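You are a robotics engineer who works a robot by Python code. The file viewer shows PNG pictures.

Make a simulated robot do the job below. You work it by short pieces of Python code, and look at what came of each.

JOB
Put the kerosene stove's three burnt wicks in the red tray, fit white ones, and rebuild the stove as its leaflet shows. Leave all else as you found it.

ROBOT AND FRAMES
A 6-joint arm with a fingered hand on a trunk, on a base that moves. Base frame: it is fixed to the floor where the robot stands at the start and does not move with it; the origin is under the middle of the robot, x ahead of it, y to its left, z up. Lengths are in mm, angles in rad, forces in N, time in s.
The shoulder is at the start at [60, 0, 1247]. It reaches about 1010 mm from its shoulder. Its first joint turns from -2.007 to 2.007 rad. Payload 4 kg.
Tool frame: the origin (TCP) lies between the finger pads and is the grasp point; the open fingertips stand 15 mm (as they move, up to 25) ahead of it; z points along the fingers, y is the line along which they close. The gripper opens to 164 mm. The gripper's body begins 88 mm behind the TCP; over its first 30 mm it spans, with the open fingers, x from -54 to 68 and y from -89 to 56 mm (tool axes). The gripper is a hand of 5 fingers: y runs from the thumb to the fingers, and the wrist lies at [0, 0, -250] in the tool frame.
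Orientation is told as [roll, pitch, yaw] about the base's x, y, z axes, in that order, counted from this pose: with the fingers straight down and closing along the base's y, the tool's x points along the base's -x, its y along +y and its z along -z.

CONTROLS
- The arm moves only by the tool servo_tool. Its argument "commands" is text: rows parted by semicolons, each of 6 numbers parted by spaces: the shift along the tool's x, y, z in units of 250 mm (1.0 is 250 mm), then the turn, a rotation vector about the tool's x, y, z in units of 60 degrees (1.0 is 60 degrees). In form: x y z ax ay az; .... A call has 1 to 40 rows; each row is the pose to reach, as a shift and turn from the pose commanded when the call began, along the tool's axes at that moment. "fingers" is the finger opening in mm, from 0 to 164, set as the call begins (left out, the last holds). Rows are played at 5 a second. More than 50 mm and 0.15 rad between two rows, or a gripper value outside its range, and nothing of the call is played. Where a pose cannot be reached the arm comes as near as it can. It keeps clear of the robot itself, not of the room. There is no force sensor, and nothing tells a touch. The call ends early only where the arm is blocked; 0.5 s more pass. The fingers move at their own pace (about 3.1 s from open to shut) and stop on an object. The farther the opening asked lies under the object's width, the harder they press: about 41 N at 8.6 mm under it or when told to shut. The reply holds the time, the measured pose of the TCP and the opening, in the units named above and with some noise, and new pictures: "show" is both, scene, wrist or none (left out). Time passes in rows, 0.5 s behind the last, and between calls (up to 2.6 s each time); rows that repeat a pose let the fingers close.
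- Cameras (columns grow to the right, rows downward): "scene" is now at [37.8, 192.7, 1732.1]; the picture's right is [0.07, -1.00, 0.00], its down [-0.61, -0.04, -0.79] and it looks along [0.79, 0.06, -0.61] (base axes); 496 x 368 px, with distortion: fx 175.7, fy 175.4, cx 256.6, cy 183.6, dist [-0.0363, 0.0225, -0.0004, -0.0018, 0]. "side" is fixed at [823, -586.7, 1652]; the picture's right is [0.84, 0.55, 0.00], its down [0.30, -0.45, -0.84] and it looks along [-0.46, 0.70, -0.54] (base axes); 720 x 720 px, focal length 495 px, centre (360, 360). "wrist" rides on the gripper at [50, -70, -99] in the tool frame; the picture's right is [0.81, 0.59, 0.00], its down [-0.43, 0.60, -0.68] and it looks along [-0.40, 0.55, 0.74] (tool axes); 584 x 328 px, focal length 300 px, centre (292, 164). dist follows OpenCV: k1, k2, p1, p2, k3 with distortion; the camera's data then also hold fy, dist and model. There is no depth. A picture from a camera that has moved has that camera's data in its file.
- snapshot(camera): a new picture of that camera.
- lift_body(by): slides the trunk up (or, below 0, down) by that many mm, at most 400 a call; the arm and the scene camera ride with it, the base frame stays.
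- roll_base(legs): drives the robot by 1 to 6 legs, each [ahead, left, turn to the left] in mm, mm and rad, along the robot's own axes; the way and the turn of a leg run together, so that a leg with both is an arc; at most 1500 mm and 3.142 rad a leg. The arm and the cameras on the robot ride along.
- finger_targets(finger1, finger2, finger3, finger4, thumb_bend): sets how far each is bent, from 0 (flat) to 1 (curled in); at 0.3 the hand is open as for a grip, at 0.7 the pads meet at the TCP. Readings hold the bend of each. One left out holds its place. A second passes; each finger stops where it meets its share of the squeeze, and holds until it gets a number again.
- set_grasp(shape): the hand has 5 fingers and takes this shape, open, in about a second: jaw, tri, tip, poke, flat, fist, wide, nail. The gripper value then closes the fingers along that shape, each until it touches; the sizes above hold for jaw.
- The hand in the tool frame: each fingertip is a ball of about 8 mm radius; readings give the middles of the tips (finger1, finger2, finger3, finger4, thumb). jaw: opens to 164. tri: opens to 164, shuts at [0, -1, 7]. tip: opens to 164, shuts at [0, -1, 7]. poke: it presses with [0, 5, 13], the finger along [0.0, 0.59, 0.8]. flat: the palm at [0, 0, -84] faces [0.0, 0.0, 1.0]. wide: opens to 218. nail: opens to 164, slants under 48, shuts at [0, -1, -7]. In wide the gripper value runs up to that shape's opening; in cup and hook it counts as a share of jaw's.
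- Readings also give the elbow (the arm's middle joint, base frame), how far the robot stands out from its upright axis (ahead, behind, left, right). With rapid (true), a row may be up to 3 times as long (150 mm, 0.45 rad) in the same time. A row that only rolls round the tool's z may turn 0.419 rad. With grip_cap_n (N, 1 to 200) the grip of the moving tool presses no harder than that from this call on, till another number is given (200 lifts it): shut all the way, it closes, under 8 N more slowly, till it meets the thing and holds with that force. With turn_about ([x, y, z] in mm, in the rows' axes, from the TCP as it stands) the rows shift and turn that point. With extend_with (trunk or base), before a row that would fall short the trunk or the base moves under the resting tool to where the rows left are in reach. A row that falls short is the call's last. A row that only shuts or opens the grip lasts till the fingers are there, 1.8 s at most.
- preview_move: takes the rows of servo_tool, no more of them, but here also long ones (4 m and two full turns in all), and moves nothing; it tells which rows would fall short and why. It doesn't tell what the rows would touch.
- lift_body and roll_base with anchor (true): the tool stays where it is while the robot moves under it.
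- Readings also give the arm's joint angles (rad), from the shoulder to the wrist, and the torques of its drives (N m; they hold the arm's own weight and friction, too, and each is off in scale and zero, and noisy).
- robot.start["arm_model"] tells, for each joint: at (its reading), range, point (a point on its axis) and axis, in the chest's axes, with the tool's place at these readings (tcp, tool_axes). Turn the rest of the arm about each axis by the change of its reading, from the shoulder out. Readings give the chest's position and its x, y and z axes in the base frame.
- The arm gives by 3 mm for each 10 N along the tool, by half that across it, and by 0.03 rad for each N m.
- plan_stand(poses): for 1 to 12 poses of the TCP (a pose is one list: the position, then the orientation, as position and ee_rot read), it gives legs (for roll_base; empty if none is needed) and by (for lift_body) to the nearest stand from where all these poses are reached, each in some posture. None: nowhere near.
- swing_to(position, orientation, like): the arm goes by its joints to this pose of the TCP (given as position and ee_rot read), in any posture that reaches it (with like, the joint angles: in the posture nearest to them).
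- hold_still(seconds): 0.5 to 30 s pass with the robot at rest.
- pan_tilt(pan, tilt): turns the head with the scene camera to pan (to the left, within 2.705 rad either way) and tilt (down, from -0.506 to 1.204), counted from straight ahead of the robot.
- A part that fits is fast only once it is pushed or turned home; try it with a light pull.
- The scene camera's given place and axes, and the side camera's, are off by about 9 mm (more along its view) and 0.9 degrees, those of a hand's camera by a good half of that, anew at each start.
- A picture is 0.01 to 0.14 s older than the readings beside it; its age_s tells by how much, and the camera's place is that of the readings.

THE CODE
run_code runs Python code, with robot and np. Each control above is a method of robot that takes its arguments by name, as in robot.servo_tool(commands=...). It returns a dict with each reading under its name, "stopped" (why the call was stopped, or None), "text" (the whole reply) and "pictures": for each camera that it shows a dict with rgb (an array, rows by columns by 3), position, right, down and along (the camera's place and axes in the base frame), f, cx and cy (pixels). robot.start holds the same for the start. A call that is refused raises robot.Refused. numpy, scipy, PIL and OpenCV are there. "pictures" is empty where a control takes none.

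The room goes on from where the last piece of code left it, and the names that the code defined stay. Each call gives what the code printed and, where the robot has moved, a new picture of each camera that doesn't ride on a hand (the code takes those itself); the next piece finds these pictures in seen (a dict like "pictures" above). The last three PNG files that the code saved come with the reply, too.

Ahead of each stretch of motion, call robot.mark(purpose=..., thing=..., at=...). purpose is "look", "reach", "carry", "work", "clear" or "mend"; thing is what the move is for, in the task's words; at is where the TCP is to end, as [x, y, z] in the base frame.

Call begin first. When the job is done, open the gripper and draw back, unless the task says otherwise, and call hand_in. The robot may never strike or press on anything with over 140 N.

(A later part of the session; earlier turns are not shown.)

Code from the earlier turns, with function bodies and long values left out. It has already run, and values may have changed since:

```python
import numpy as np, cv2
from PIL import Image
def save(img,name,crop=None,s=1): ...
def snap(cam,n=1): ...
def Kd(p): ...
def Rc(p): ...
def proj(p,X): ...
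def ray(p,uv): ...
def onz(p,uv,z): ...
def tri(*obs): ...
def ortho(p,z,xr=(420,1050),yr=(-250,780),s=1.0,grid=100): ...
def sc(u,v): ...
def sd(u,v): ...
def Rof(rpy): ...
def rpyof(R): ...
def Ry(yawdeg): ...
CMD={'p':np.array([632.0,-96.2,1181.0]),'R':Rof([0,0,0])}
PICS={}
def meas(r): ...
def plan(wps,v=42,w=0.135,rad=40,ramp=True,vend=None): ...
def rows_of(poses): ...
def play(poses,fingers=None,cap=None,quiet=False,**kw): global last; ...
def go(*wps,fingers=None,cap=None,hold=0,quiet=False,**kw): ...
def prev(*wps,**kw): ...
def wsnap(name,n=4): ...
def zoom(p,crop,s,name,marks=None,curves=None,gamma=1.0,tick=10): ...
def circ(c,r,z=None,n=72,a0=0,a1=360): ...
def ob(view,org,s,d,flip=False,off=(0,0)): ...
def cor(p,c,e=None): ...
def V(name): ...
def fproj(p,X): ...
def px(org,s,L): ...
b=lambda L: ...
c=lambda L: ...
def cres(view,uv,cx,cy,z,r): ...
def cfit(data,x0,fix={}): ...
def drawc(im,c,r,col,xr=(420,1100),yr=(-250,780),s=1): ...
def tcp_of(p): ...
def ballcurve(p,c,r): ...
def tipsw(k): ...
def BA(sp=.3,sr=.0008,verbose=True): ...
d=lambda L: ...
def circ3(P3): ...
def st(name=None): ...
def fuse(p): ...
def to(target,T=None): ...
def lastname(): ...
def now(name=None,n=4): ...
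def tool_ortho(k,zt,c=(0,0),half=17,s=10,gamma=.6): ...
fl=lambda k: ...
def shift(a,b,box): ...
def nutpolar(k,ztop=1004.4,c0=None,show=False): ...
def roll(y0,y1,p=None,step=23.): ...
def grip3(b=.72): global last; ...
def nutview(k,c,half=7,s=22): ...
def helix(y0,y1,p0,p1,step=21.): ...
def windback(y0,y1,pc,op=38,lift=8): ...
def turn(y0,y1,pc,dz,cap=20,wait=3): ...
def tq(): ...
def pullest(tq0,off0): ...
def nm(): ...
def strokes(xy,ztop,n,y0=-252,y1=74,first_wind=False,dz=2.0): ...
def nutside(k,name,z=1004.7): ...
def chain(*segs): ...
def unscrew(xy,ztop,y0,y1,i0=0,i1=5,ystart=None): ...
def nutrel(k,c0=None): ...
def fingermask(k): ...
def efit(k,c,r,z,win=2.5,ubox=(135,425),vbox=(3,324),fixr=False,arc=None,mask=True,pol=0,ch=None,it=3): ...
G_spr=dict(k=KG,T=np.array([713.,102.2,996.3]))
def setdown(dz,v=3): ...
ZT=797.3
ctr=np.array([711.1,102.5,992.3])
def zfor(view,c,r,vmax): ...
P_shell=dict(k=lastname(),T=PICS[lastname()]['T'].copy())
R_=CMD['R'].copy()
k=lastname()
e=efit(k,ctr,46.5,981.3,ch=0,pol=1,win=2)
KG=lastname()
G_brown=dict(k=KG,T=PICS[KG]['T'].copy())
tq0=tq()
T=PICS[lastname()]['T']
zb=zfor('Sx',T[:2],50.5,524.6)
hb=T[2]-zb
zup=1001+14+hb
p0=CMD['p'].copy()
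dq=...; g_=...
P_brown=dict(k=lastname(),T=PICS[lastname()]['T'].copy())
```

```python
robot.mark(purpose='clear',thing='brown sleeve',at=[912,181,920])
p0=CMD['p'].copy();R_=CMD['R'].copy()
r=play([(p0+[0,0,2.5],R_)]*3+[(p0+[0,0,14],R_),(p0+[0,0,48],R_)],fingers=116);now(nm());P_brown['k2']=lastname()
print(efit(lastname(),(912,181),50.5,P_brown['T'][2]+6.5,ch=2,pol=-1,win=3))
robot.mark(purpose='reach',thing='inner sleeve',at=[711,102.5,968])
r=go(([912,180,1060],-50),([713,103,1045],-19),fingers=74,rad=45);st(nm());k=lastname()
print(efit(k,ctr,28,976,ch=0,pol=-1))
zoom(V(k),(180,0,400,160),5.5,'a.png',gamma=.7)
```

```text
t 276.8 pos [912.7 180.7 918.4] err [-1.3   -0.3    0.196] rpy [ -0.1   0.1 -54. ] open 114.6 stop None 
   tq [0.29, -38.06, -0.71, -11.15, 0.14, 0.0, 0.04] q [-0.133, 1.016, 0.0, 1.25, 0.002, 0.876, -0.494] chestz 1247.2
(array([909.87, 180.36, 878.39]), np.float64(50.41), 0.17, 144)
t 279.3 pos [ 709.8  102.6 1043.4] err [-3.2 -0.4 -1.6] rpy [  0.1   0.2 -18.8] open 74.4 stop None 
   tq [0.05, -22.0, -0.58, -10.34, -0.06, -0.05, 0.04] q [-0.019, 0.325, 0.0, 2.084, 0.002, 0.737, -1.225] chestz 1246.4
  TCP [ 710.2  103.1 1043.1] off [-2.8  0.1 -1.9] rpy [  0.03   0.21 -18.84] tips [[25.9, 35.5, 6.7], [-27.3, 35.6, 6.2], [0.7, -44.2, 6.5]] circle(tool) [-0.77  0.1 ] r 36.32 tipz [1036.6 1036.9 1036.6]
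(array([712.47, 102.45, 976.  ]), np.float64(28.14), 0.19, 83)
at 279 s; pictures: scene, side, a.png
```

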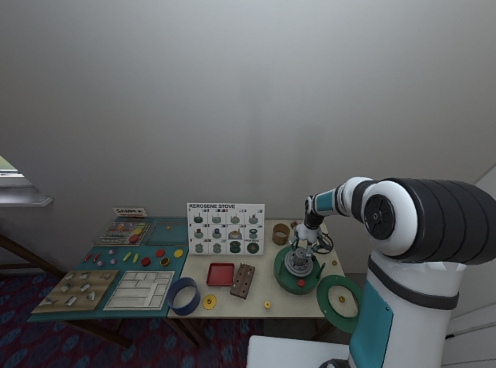

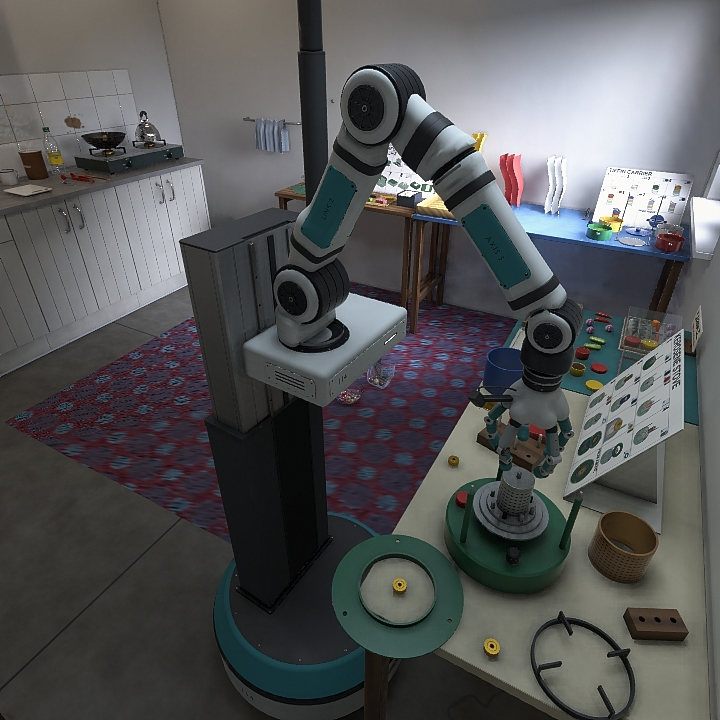

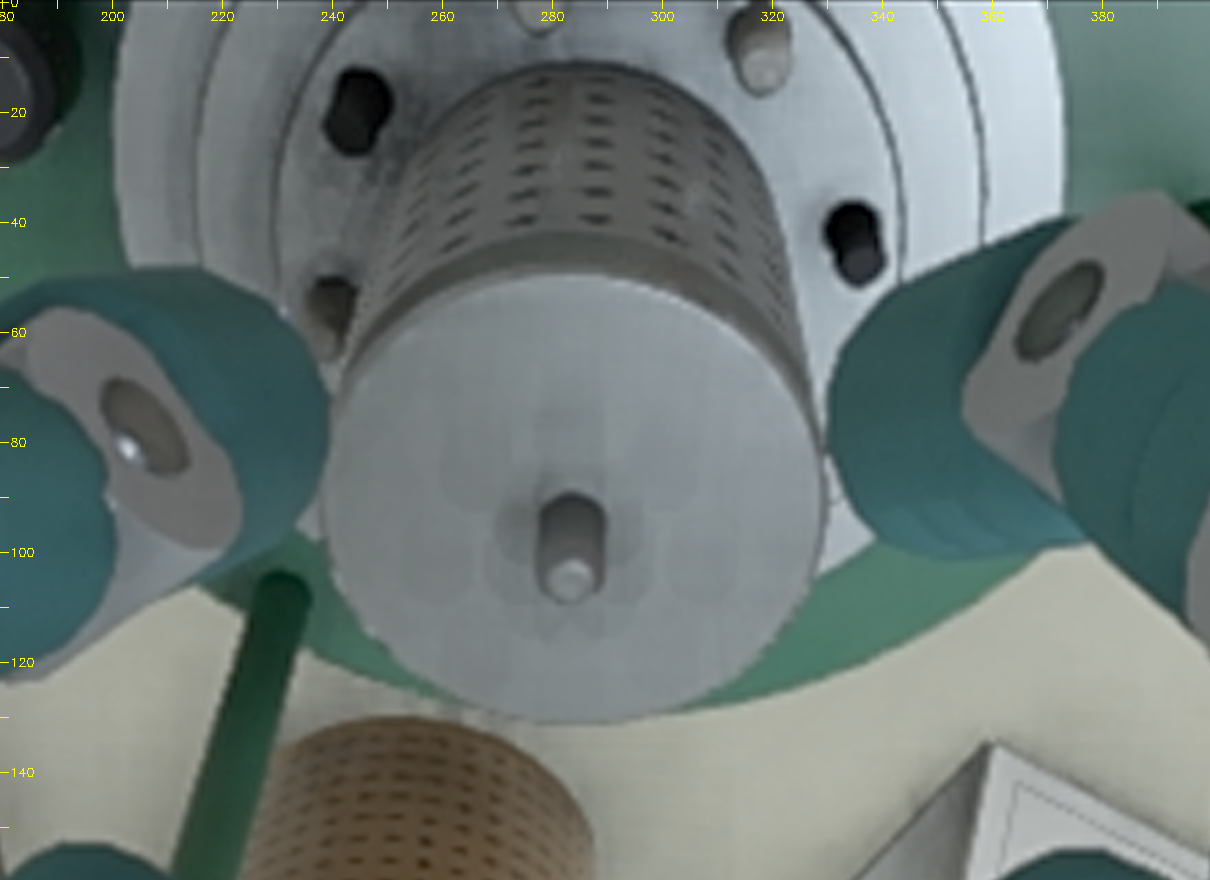

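```python
KI0=lastname()
r=go(to([711.9,102.6,969]),v=25);st(nm());k=lastname();e=efit(k,(711.9,102.6),28,976,ch=0,pol=-1,win=2);print(e,efit(k,(711.9,102.6),28,976,win=2));KI1=k
cc=e[0] if e[2]<.25 and np.linalg.norm(e[0][:2]-[711.9,102.6])<2 else np.array([711.9,102.6])
r=go(to([cc[0],cc[1],969.5]),fingers=38,cap=15,hold=4);st(nm());KG=lastname();G_inner=dict(k=KG,T=PICS[KG]['T'].copy())
robot.mark(purpose='carry',thing='inner sleeve',at=[898,-62,862])
tq0=tq();r=go(CMD['p']+[0,0,12],v=4);st(nm());print(tq()-tq0)
Image.fromarray(np.hstack([zoom(V(k),(170,0,400,260),2.4,None,gamma=.6) for k in(KI1,KG,lastname())])).save('b.png')
PICS['Sx']=snap('side',6);zoom(V('Sx'),(455,440,600,570),6,'c.png',gamma=.6)
```

```text
t 280.6 pos [713.9 102.6 970. ] err [-0.82   0.06  -0.852] rpy [ -0.1   0.5 -18.9] open 74.4 stop None 
   tq [0.08, -24.95, -0.46, -8.44, 0.02, -0.16, 0.09] q [-0.016, 0.49, 0.0, 2.079, 0.002, 0.578, -1.227] chestz 1246.4
  TCP [713.3 102.6 969.9] off [-1.5  0.  -1. ] rpy [ -0.05   0.4  -18.9 ] tips [[25.9, 35.5, 6.7], [-27.3, 35.6, 6.2], [0.7, -44.2, 6.5]] circle(tool) [-0.77  0.1 ] r 36.32 tipz [963.3 963.4 963.4]
(array([712.3 , 103.59, 976.  ]), np.float64(28.14), 0.13, 99) (array([712.29, 103.6 , 976.  ]), np.float64(28.14), 0.14, 94)
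t 281.8 pos [712.2 103.7 969. ] err [-1.564  0.154 -1.492] rpy [ -0.2   0.2 -18.8] open 54.0 stop None 
   tq [0.49, -25.71, -0.73, -8.12, 0.08, -0.15, 0.05] q [-0.019, 0.489, 0.0, 2.082, 0.002, 0.576, -1.223] chestz 1246.3
  TCP [712.2 103.1 969.6] off [-1.6 -0.4 -0.8] rpy [ -0.15   0.26 -18.83] tips [[20.3, 28.3, 6.0], [-20.2, 28.1, 6.0], [0.3, -33.2, 5.8]] circle(tool) [0.19 0.84] r 26.04 tipz [963.7 963.5 963.9]
t 283.0 pos [711.2 102.7 981.9] err [-2.564 -0.846 -0.592] rpy [ -0.2   0.2 -18.8] open 54.3 stop None 
   tq [0.34, -24.38, -0.52, -9.12, 0.1, -0.04, 0.01] q [-0.019, 0.461, 0.0, 2.084, 0.002, 0.6, -1.223] chestz 1246.4
  TCP [711.6 103.2 982. ] off [-2.2 -0.4 -0.5] rpy [ -0.12   0.23 -18.87] tips [[20.3, 28.3, 6.0], [-20.2, 28.1, 6.0], [0.3, -33.2, 5.8]] circle(tool) [0.19 0.84] r 26.04 tipz [976.  975.8 976.2]
[-0.15  1.33  0.21 -1.    0.02  0.11 -0.04]
at 283 s; pictures: scene, side, b.png, c.png
```

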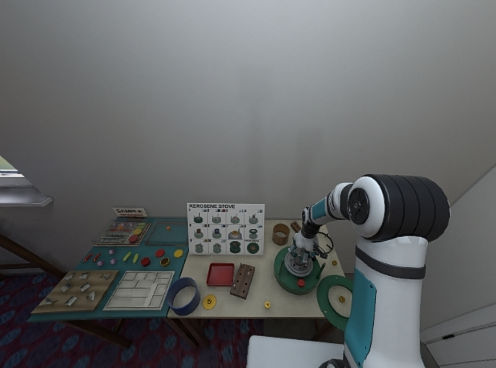

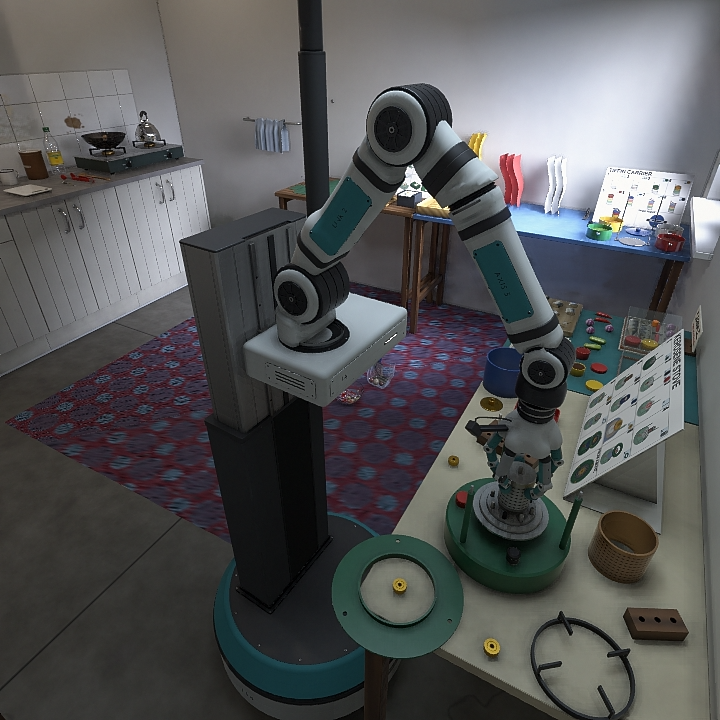

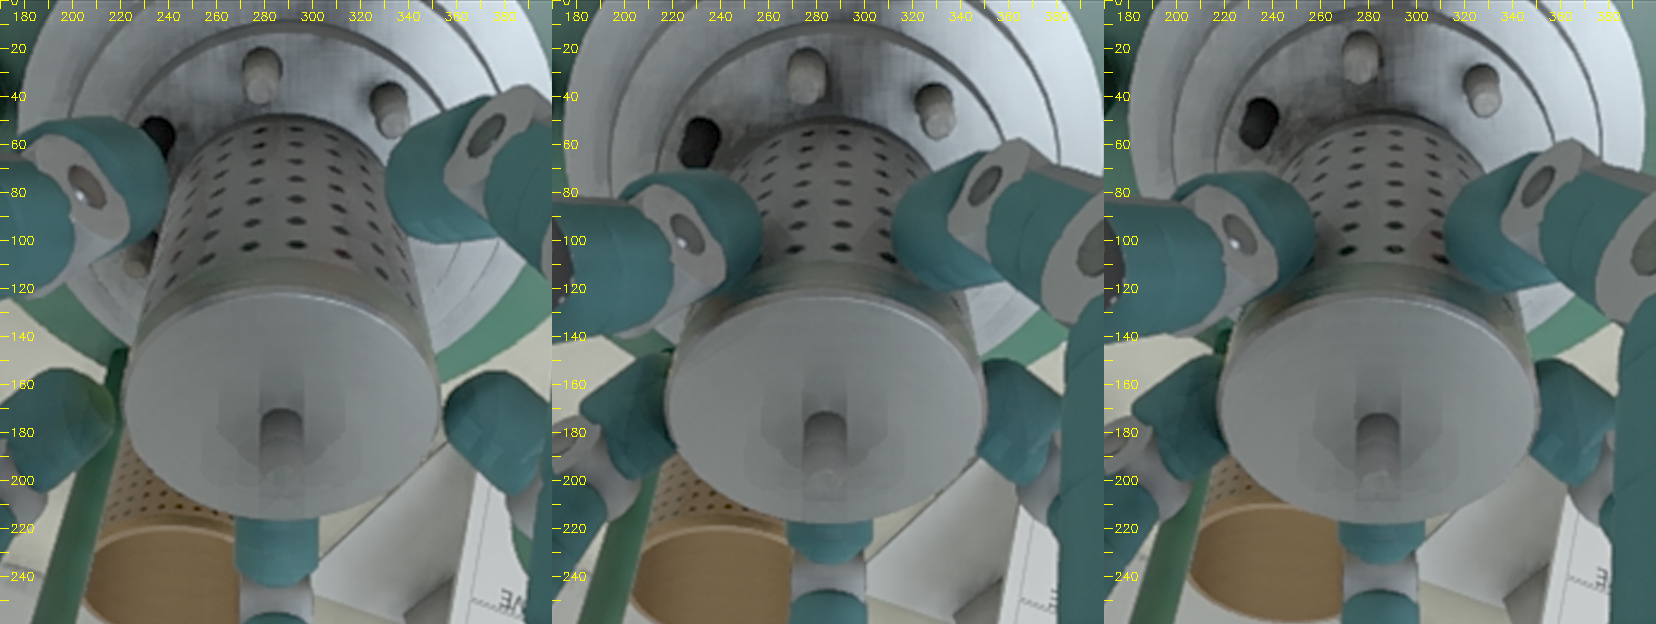

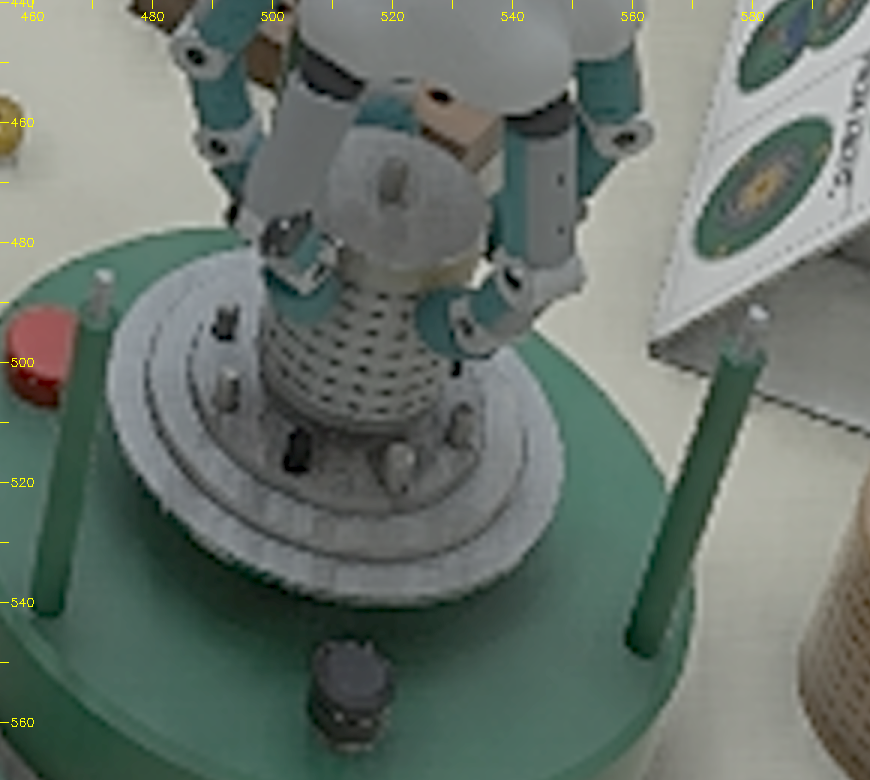

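```python
k=lastname();T=PICS[k]['T'];zs=np.arange(900,940,.2);v=[fproj(V(k),circ(T,28,z,n=180))[:,1].min() for z in zs];zb=zs[np.argmin(abs(np.array(v)-48.3))];hb=T[2]-zb;print(zb,hb);G_inner['hb']=hb
es=efit('Sx',(898,-62),77.6,ZT+9,win=5,ubox=(0,720),vbox=(0,716));print(es,efit('Sx',(898,-62),77.6,ZT,win=5,ubox=(0,720),vbox=(0,716)))
p0=CMD['p'].copy()
r=go([p0[0],p0[1],1055],[900.5,-62,1045],[900.5,-62,ZT+hb+4],rad=[22,50],v=[28,42,36]);st(nm())
g_,dq=setdown(4)
if g_+dq/1.2<1.6: g_,dq=setdown(2.5)
P_inner=dict(k=lastname(),T=PICS[lastname()]['T'].copy())
PICS['SW']=snap('side',12);zoom(V('SW'),(465,465,565,550),11,'c.png',gamma=.7)
zoom(V(lastname()),(100,0,480,328),2.5,'a.png',gamma=.7)
```

```text
916.6000000000038 65.35950507569021
(array([899.27, -62.09, 806.3 ]), np.float64(77.11), 0.16, 115) (array([900.65, -61.21, 797.3 ]), np.float64(79.58), 0.22, 45)
t 287.0 pos [898.4 -63.9 867.5] err [-2.1  -1.9   0.84] rpy [ -0.2   0.2 -18.8] open 54.3 stop None 
   tq [0.05, -38.27, -0.54, -10.77, -0.03, -0.11, 0.06] q [0.244, 1.115, 0.0, 1.21, 0.0, 0.82, -1.484] chestz 1246.8
  TCP [898.  -64.2 866.8] off [-2.5 -2.2  0.1] rpy [ -0.07   0.25 -18.89] tips [[19.9, 26.7, 5.5], [-20.2, 28.1, 6.0], [0.3, -33.2, 5.8]] circle(tool) [-1.09  0.41] r 25.64 tipz [861.3 860.6 861. ]
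setdown T [896.9 -62.9 861.9] give -0.8 dq [-0.5 -0.5 -0. ]
setdown T [897.7 -63.6 861.6] give 2.2 dq [-0.1  0.7  0. ]
at 288 s; pictures: scene, side, c.png, a.png
```

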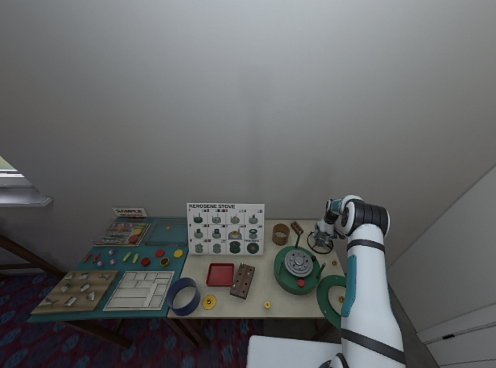

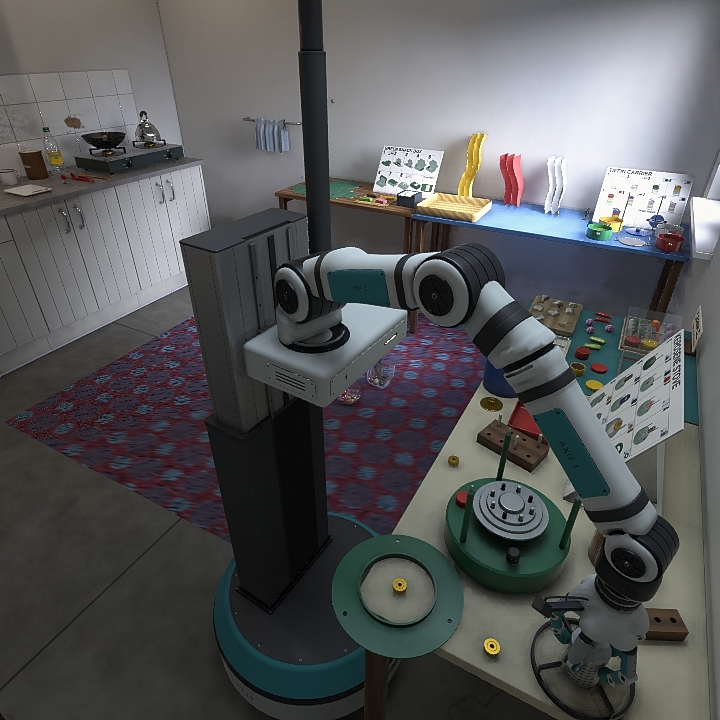

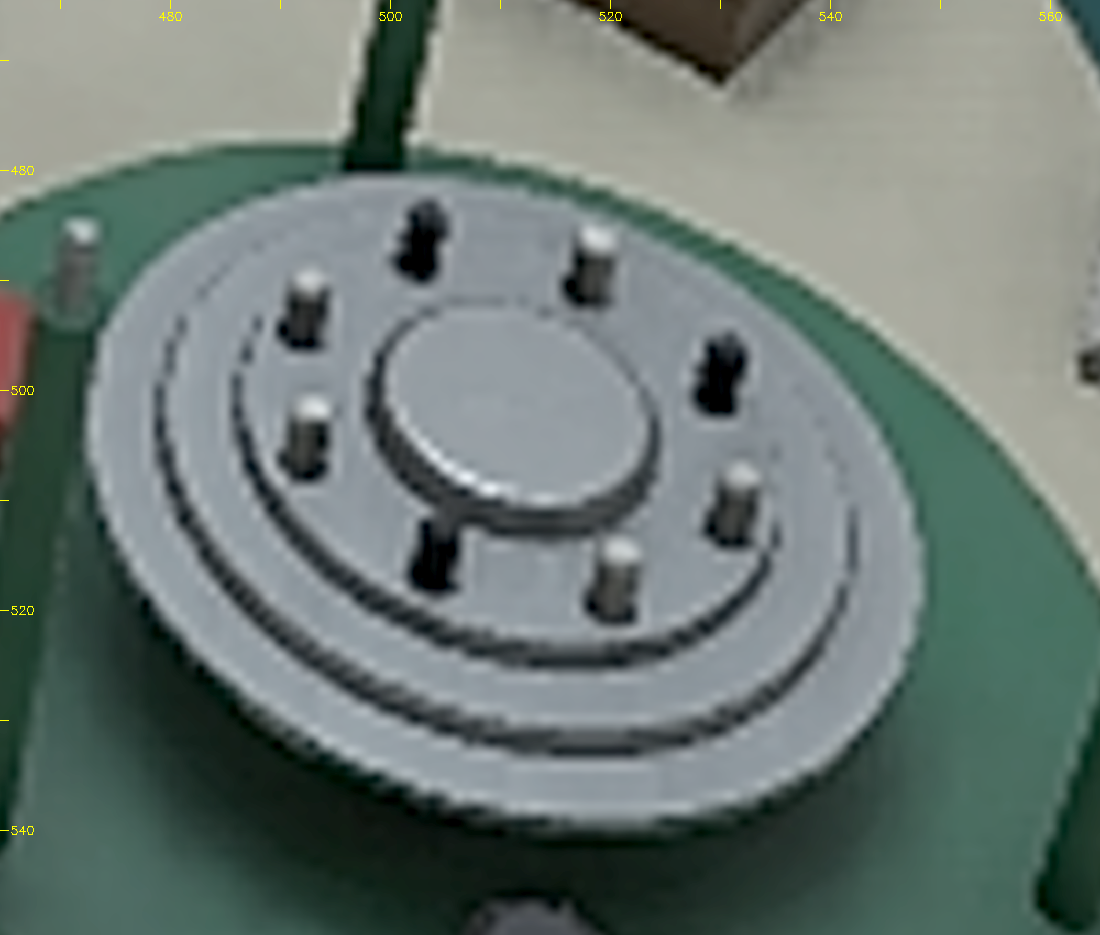

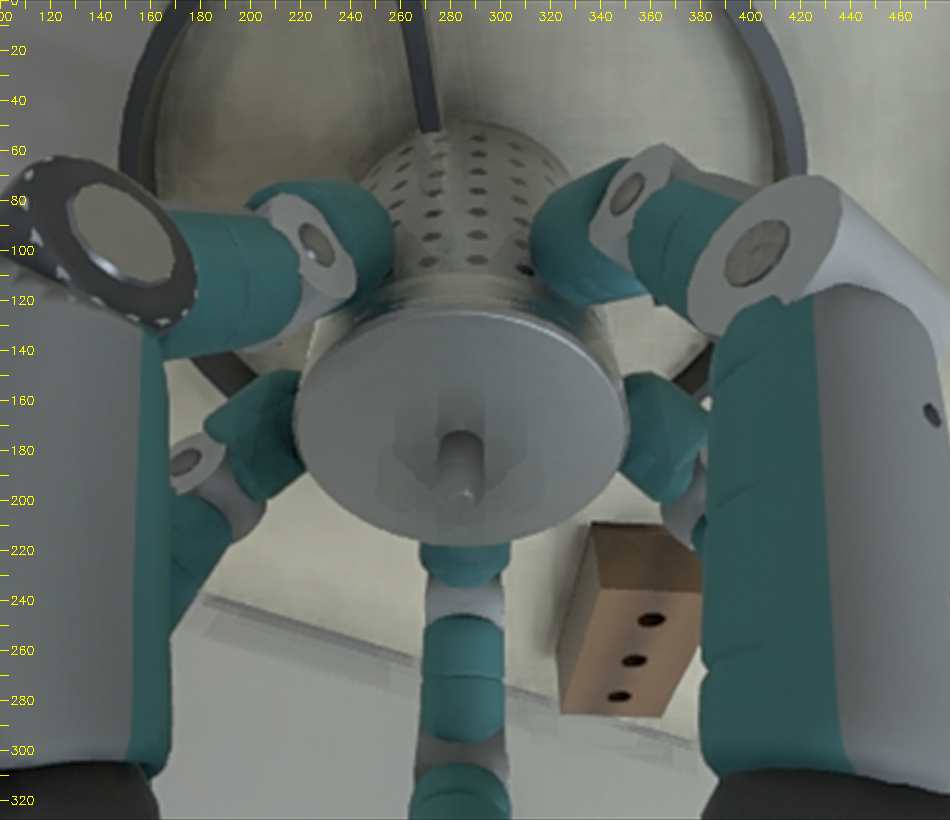

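```python
kG=G_inner['k'];c0=(711.1,102.5)
for k in(KI0,KI1,kG):
    print(k,[efit(k,c0,r_,z,win=2.5,ubox=(150,420),vbox=(2,70)) for r_,z in((47,905.2),(59,900),(72,893))])
for r_,z in((24,911),(47,905.2),(59,900),(72,893)): print('side',r_,efit('SW',c0,r_,z,win=3,ubox=(0,720),vbox=(0,720)))
S_base=px((465,465),11,[(421,263),(589,287),(718,397),(731,528),(611,604),(433,575),(305,462),(303,331)])
S_top=px((465,465),11,[(428,212),(597,238),(727,345),(740,474),(622,550),(442,522),(314,408),(310,280)])
for b_,t_ in zip(S_base,S_top):
    B=onz(V('SW'),b_,905.2);zs=np.arange(905,930,.1);h=zs[np.argmin([np.linalg.norm(fproj(V('SW'),[B[0],B[1],z])[0]-t_) for z in zs])]
    print(B.round(1),'r %.1f ang %.1f top %.1f'%(np.linalg.norm(B[:2]-c0),np.degrees(np.arctan2(B[1]-c0[1],B[0]-c0[0])),h))
zoom(V(kG),(210,0,360,80),9,'a.png',gamma=.7,tick=5)
```

```text
W98 [(array([710.02, 102.9 , 905.2 ]), np.float64(44.74), 0.12, 42), (array([710.38, 102.4 , 900.  ]), np.float64(56.3), 0.08, 28), (array([711.52, 107.34, 893.  ]), np.float64(61.54), 0.08, 14)]
W99 [(array([707.79, 101.39, 905.2 ]), np.float64(43.59), 0.06, 52), (array([707.73, 102.45, 900.  ]), np.float64(55.36), 0.14, 19), (array([748.88, -80.02, 893.  ]), np.float64(-115.14), 0.0, 3)]
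W100 [(array([708.  , 100.86, 905.2 ]), np.float64(43.91), 0.09, 58), (array([710.03, 102.41, 900.  ]), np.float64(56.19), 0.07, 35), (array([713.86, 102.02, 893.  ]), np.float64(72.31), 0.12, 10)]
side 24 (array([710.71, 102.53, 911.  ]), np.float64(21.77), 0.2, 112)
side 47 (array([710.83, 101.73, 905.2 ]), np.float64(44.91), 0.17, 67)
side 59 (array([710.84, 100.8 , 900.  ]), np.float64(56.97), 0.2, 75)
side 72 (array([710.89, 101.74, 893.  ]), np.float64(70.14), 0.21, 134)
[685.1 130.1 905.2] r 37.9 ang 133.2 top 917.9
[712.  141.1 905.2] r 38.6 ang 88.7 top 917.4
[738.8 128.8 905.2] r 38.2 ang 43.5 top 918.0
[749.3 101.8 905.2] r 38.2 ang -1.0 top 918.3
[737.4  75.1 905.2] r 37.9 ang -46.2 top 918.5
[710.5  64.6 905.2] r 37.9 ang -90.9 top 918.2
[683.9  75.8 905.2] r 38.1 ang -135.5 top 918.6
[673.2 103.5 905.2] r 38.0 ang 178.5 top 917.9
at 288 s; pictures: a.png
```

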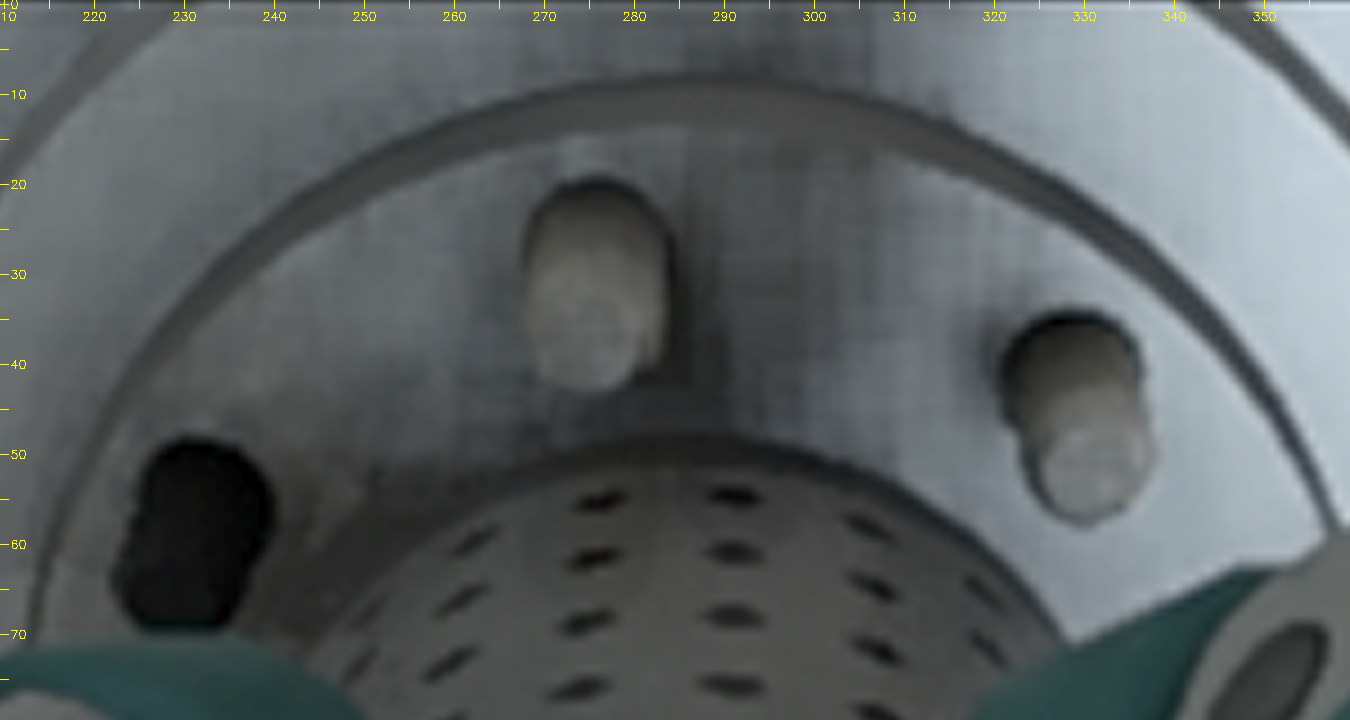

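```python
def toolpt(k,uv,n,d):
    p=V(k);T,R=PICS[k]['T'],PICS[k]['Rm'];o=R.T@(p['position']-T);v=R.T@ray(p,uv);n=np.array(n,float);return o+v*(d-o@n)/(v@n)
for k,dip,pip in(('W11',(234,104),(162,100)),('W13',(253,124),None),('W35',(254.5,123),(183,125)),(G_spr['k'],(259,130),(192,130))):
    print(k,'thumb tip',PICS[k]['tips'][4],'DIP',toolpt(k,dip,[1,0,0],10).round(1),'PIP',None if pip is None else toolpt(k,pip,[1,0,0],12.5).round(1))
# sphere fit of the visual fingertip caps in W11 (thumb, finger2, finger3)
k='W11'
for nm_,uv,ang in(('f2',(345,166),54),('thumb',(240,103),-90)):
    n=[-np.sin(np.radians(ang)),np.cos(np.radians(ang)),0];X=toolpt(k,uv,n,0);print(nm_,X.round(1),'r',np.hypot(*X[:2]).round(1))
zoom(V('S23'),(545,425,640,515),10,'a.png',gamma=.6)
zoom(V(G_spr['k']),(140,80,430,330),4,'b.png',gamma=.5)
```

```text
W11 thumb tip [ -0.6 -28.9   6.4] DIP [ 10.  -40.7 -10.7] PIP [ 12.5 -61.1 -38.9]
W13 thumb tip [  0.4 -17.1   3.3] DIP [ 10.  -31.2 -11.5] PIP None
W35 thumb tip [  0.4 -17.8   6.9] DIP [ 10.  -30.6 -10.2] PIP [ 12.5 -54.6 -41.2]
W74 thumb tip [  0.2 -13.6   4.6] DIP [ 10.  -28.  -11.5] PIP [ 12.5 -52.1 -40.4]
f2 [18.8 25.9 11.5] r 32.0
thumb [  0.  -31.2  12.4] r 31.2
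at 288 s; pictures: a.png, b.png
```

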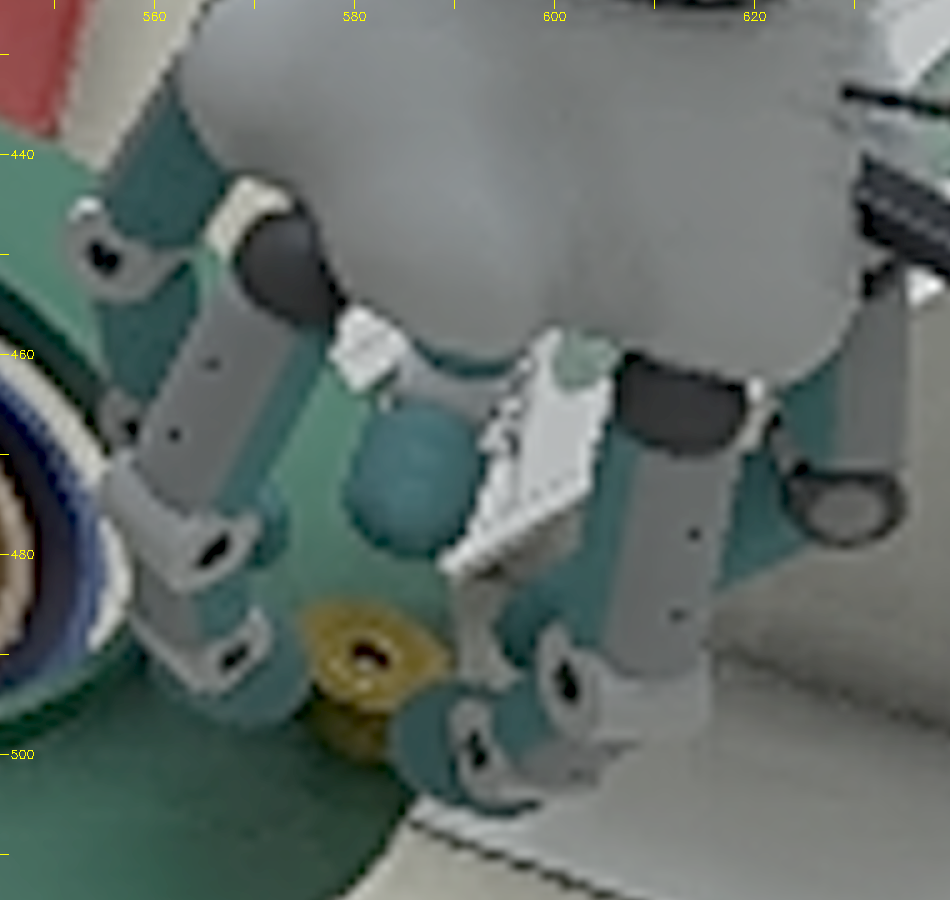

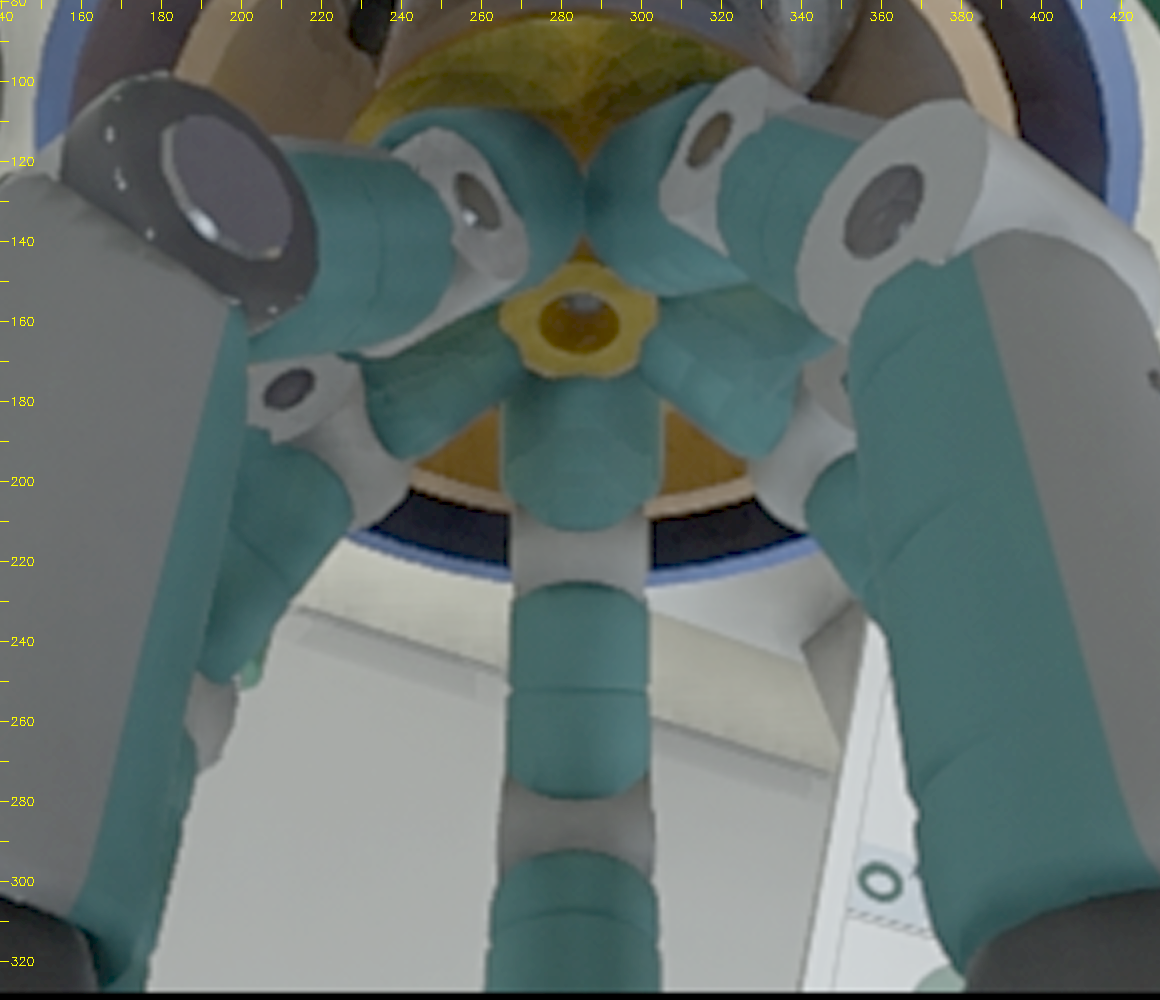

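```python
C=np.array([711.1,102.4]);ZS=905.2;A0=-1.0
def wpos(a): return np.r_[C+38*np.array([np.cos(np.radians(a+A0)),np.sin(np.radians(a+A0))]),ZS]
W1p,W2p,W3p=wpos(135),wpos(45),wpos(-90);print(W1p,W2p,W3p)
robot.mark(purpose='clear',thing='inner sleeve',at=[898,-63,915])
p0=CMD['p'].copy();R_=CMD['R'].copy()
r=play([(p0+[0,0,2],R_)]*3+[(p0+[0,0,14],R_),(p0+[0,0,45],R_),(p0+[0,0,62],R_)],fingers=74);now(nm());P_inner['k2']=lastname()
print(efit(lastname(),(898,-63),28.1,868,win=3))
robot.mark(purpose='reach',thing='burnt wick 1',at=[685,130,923])
r=robot.set_grasp(shape='tri');last=r
off=np.array([-2.2,0,-.5])
r=go(([890,-50,1060],-22),(np.r_[W1p[:2],1062]-off,-36.5),(np.r_[W1p[:2],1020]-off,-36.5),(np.r_[W1p[:2],952]-off,-36.5),fingers=15,rad=[60,30,0],v=[42,42,30,30]);st(nm());k=lastname();print(r['fingertips'])
zoom(V(k),(200,50,380,220),6,'a.png',gamma=.7,curves=[circ(W1p,4.3,n=20),circ(W1p,3.5,918.5,n=20),circ(C,22.3,911),circ(C,45,ZS)])
```

```text
[684.703 129.735 905.2  ] [738.435 128.797 905.2  ] [710.437  64.406 905.2  ]
t 290.1 pos [898.7 -61.7 923.8] err [-1.8   0.3   1.64] rpy [ -0.2   0.2 -19. ] open 73.4 stop None 
   tq [0.2, -36.1, -0.37, -11.22, 0.09, -0.04, -0.02] q [0.239, 1.007, 0.0, 1.255, 0.0, 0.88, -1.478] chestz 1246.7
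(array([897.51, -61.99, 868.  ]), np.float64(28.51), 0.15, 93)
t 294.9 pos [684.  130.4 953.3] err [-2.903  0.665  0.8  ] rpy [ -0.1  -0.1 -36.4] open 15.8 stop None 
   tq [0.37, -24.39, -0.49, -7.44, 0.18, -0.02, 0.0] q [-0.084, 0.48, 0.0, 2.166, 0.0, 0.494, -0.85] chestz 1246.2
  TCP [683.9 130.1 953.5] off [-3.   0.4  1. ] rpy [ -0.03  -0.05 -36.5 ] tips [[9.1, 12.3, 6.0], [-9.1, 12.5, 5.5], [-0.5, -15.4, 6.3]] circle(tool) [-0.14 -0.01] r 7.39 tipz [947.5 948.  947.2]
[[111.5, -35.9, -9.9], [9.1, 12.3, 6.0], [-9.1, 12.5, 5.5], [-112.2, -37.2, -10.7], [-0.5, -15.4, 6.3]]
at 295 s; pictures: scene, side, a.png
```

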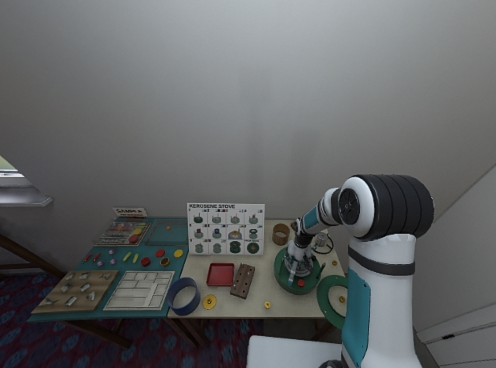

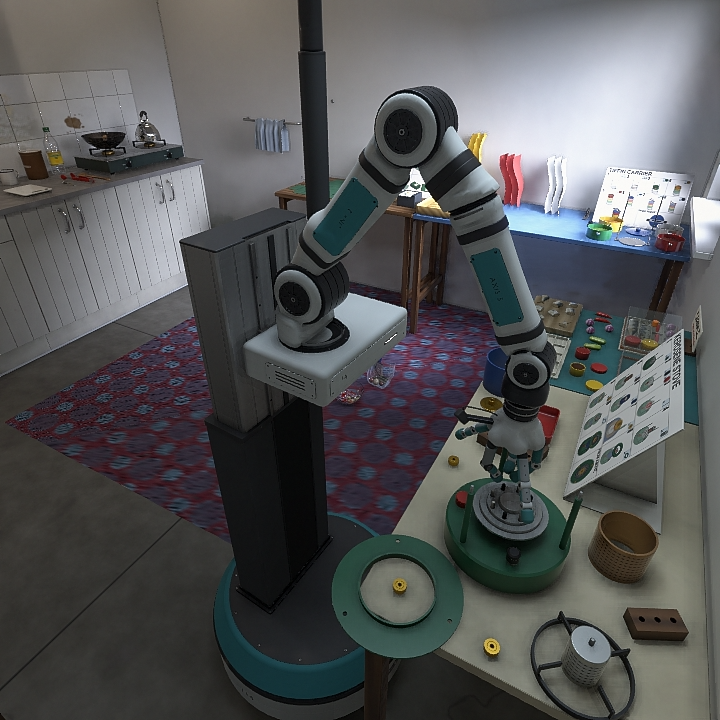

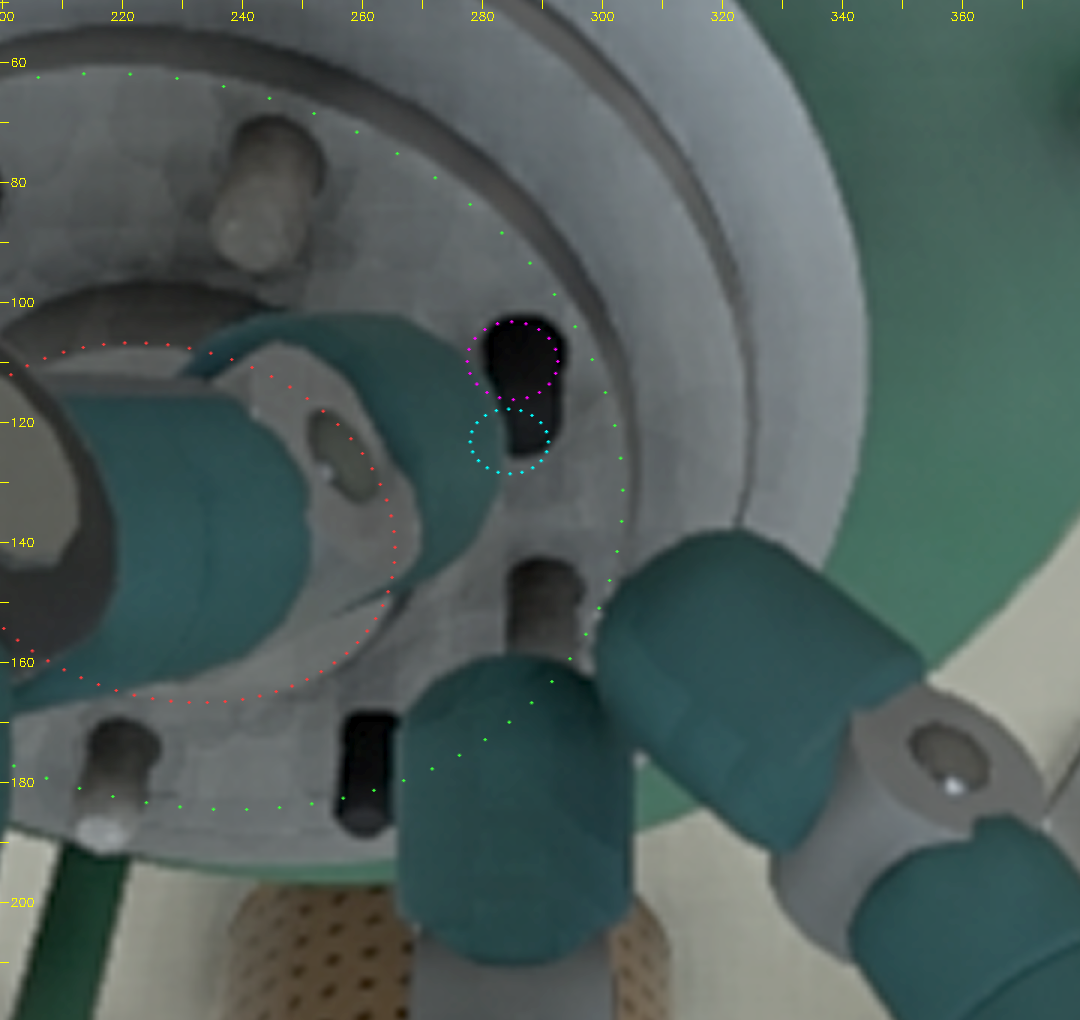

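```python
k=lastname();KW1=k
def wickh(k,b_,t_,zb=ZS):
    B=onz(V(k),b_,zb);zs=np.arange(zb,zb+60,.1);h=zs[np.argmin([abs(fproj(V(k),[B[0],B[1],z])[0][1]-t_[1]) for z in zs])];return B.round(2),round(h,1),onz(V(k),t_,h).round(2)
print(wickh(k,(245.3,76.3),(242,88.3)));print(wickh(k,(286.3,108.6),(287,120.4)));print(wickh(k,(219.5,174.5),(217,188)),wickh(k,(261.5,173.3),(260.3,185.7)))
print(efit(k,C,45.5,ZS,win=2,arc=(120,200)),efit(k,C,70,893,win=2,ubox=(290,400),vbox=(2,140)))
B=wickh(k,(286.3,108.6),(287,120.4))[0];tq0=tq()
r=go(to([B[0],B[1],922.5]),v=10);st(nm());print(tq()-tq0)
zoom(V(lastname()),(220,90,360,220),7,'a.png',gamma=.6)
```

```text
(array([671.58, 104.01, 905.2 ]), np.float64(918.1), array([671.59, 103.91, 918.1 ]))
(array([683.74, 130.26, 905.2 ]), np.float64(917.0), array([683.56, 130.82, 917.  ]))
(array([748.17, 102.03, 905.2 ]), np.float64(917.8), array([748.  , 102.66, 917.8 ])) (array([738.08, 129.23, 905.2 ]), np.float64(916.8), array([738.08, 129.36, 916.8 ]))
(array([709.68, 103.11, 905.2 ]), np.float64(44.56), 0.06, 38) (array([709.67, 103.11, 893.  ]), np.float64(69.58), 0.06, 35)
t 296.4 pos [685.8 128.9 922.2] err [-0.987 -0.973  0.672] rpy [  0.1  -0.1 -36.7] open 15.4 stop None 
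   tq [-0.81, -22.35, -0.53, -5.73, 0.27, -0.26, 0.01] q [-0.082, 0.562, 0.0, 2.149, 0.0, 0.428, -0.848] chestz 1246.3
  TCP [685.8 129.2 922.5] off [-1.  -0.6  1. ] rpy [  0.06  -0.14 -36.66] tips [[9.1, 12.3, 6.0], [-8.7, 8.7, 5.3], [-0.4, -14.7, 5.5]] circle(tool) [ 2.43 -0.52] r 6.46 tipz [916.5 917.3 917. ]
[-1.18  2.04 -0.04  1.71  0.09 -0.24  0.01]
at 296 s; pictures: scene, side, a.png
```

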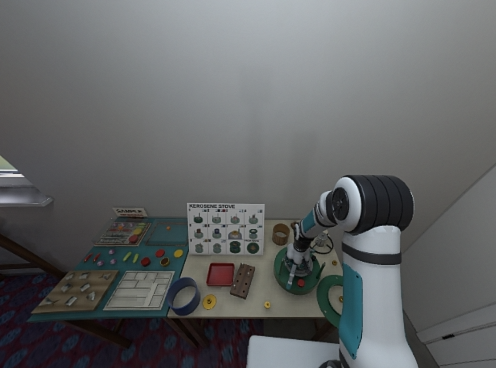

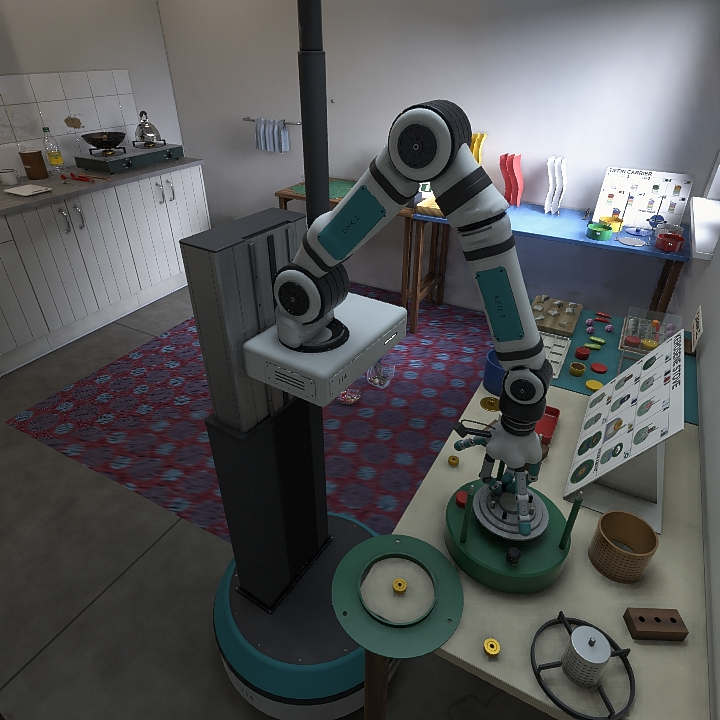

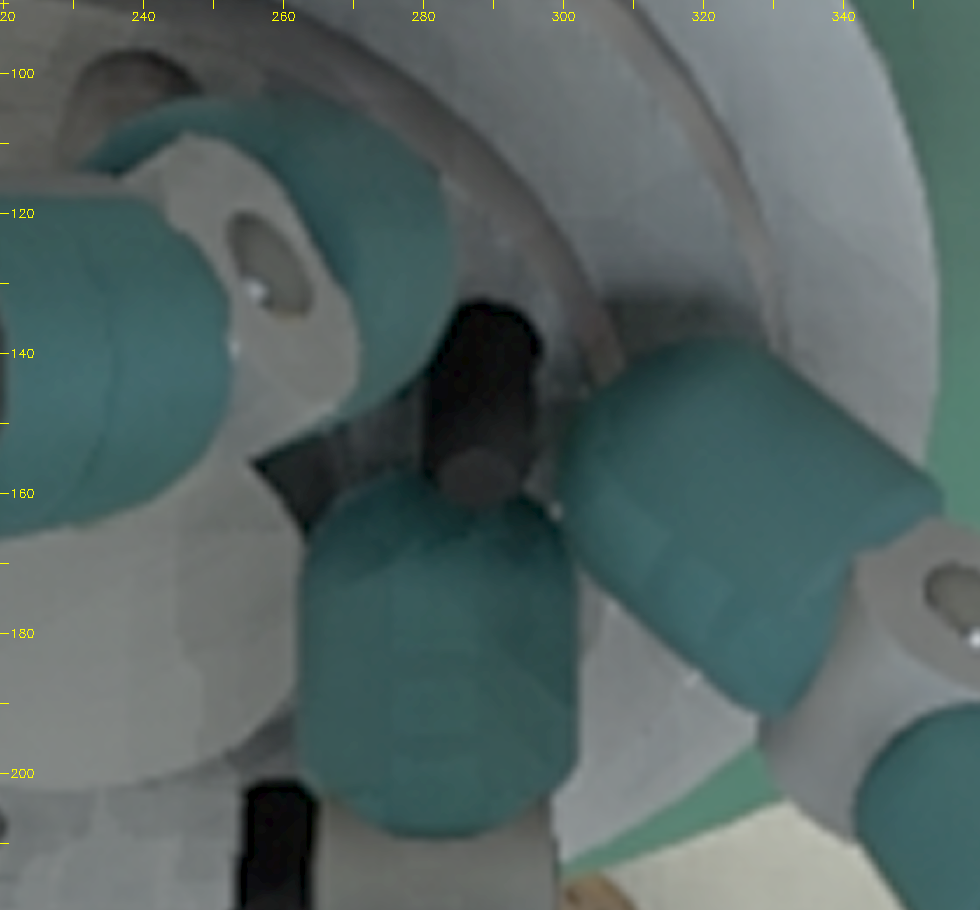

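```python
k=lastname();X=onz(V(k),(287.8,157.8),917.0);print(X-PICS[k]['T'])
r=go(CMD['p']+np.r_[.6*(X-PICS[k]['T'])[:2],0],fingers=0,cap=12,hold=4);st(nm());KG=lastname();print(r['bend'],r['fingertips'])
robot.mark(purpose='work',thing='burnt wick 1',at=[685,130,990])
tq0=tq();r=go(CMD['p']+[0,0,12],v=4);st(nm());print(tq()-tq0,r['bend'])
Image.fromarray(np.hstack([zoom(V(k),(220,80,360,220),5,None,gamma=.6) for k in(KG,lastname())])).save('a.png')
```

```text
[-0.888  1.421 -5.52 ]
t 298.1 pos [686.3 129.4 922.7] err [ 0.046 -1.325  1.172] rpy [  0.1  -0.2 -36.5] open 6.8 stop None 
   tq [0.18, -22.9, -0.48, -4.05, 0.15, 0.31, 0.03] q [-0.084, 0.562, 0.0, 2.149, 0.003, 0.428, -0.852] chestz 1246.2
  TCP [686.6 129.9 922.4] off [ 0.4 -0.8  0.8] rpy [  0.11  -0.15 -36.51] tips [[5.5, 8.4, 5.5], [-5.9, 5.0, 5.5], [0.2, -8.5, 4.7]] circle(tool) [1.71 0.31] r 0.94 tipz [916.9 916.9 917.7]
[0.19, 0.69, 0.71, 0.17, 0.68] [[97.7, -31.5, 1.5], [5.5, 8.4, 5.5], [-5.9, 5.0, 5.5], [-98.7, -31.5, 0.3], [0.2, -8.5, 4.7]]
t 299.6 pos [684.6 129.5 933.9] err [-1.654 -1.225  0.372] rpy [ -0.1   0.1 -36.5] open 6.7 stop None 
   tq [-0.39, -24.23, -0.33, -6.28, 0.24, 0.13, 0.06] q [-0.086, 0.532, 0.0, 2.157, 0.0, 0.452, -0.848] chestz 1246.2
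  TCP [684.9 129.4 934.1] off [-1.4 -1.3  0.5] rpy [ -0.03  -0.01 -36.52] tips [[7.6, 7.7, 6.2], [-5.9, 5.0, 5.5], [-0.1, -10.1, 4.9]] circle(tool) [ 2.23 -0.54] r 1.84 tipz [927.9 928.6 929.2]
[-0.57 -1.33  0.15 -2.23  0.09 -0.18  0.03] [0.27, 0.69, 0.71, 0.17, 0.68]
at 300 s; pictures: scene, side, a.png
```

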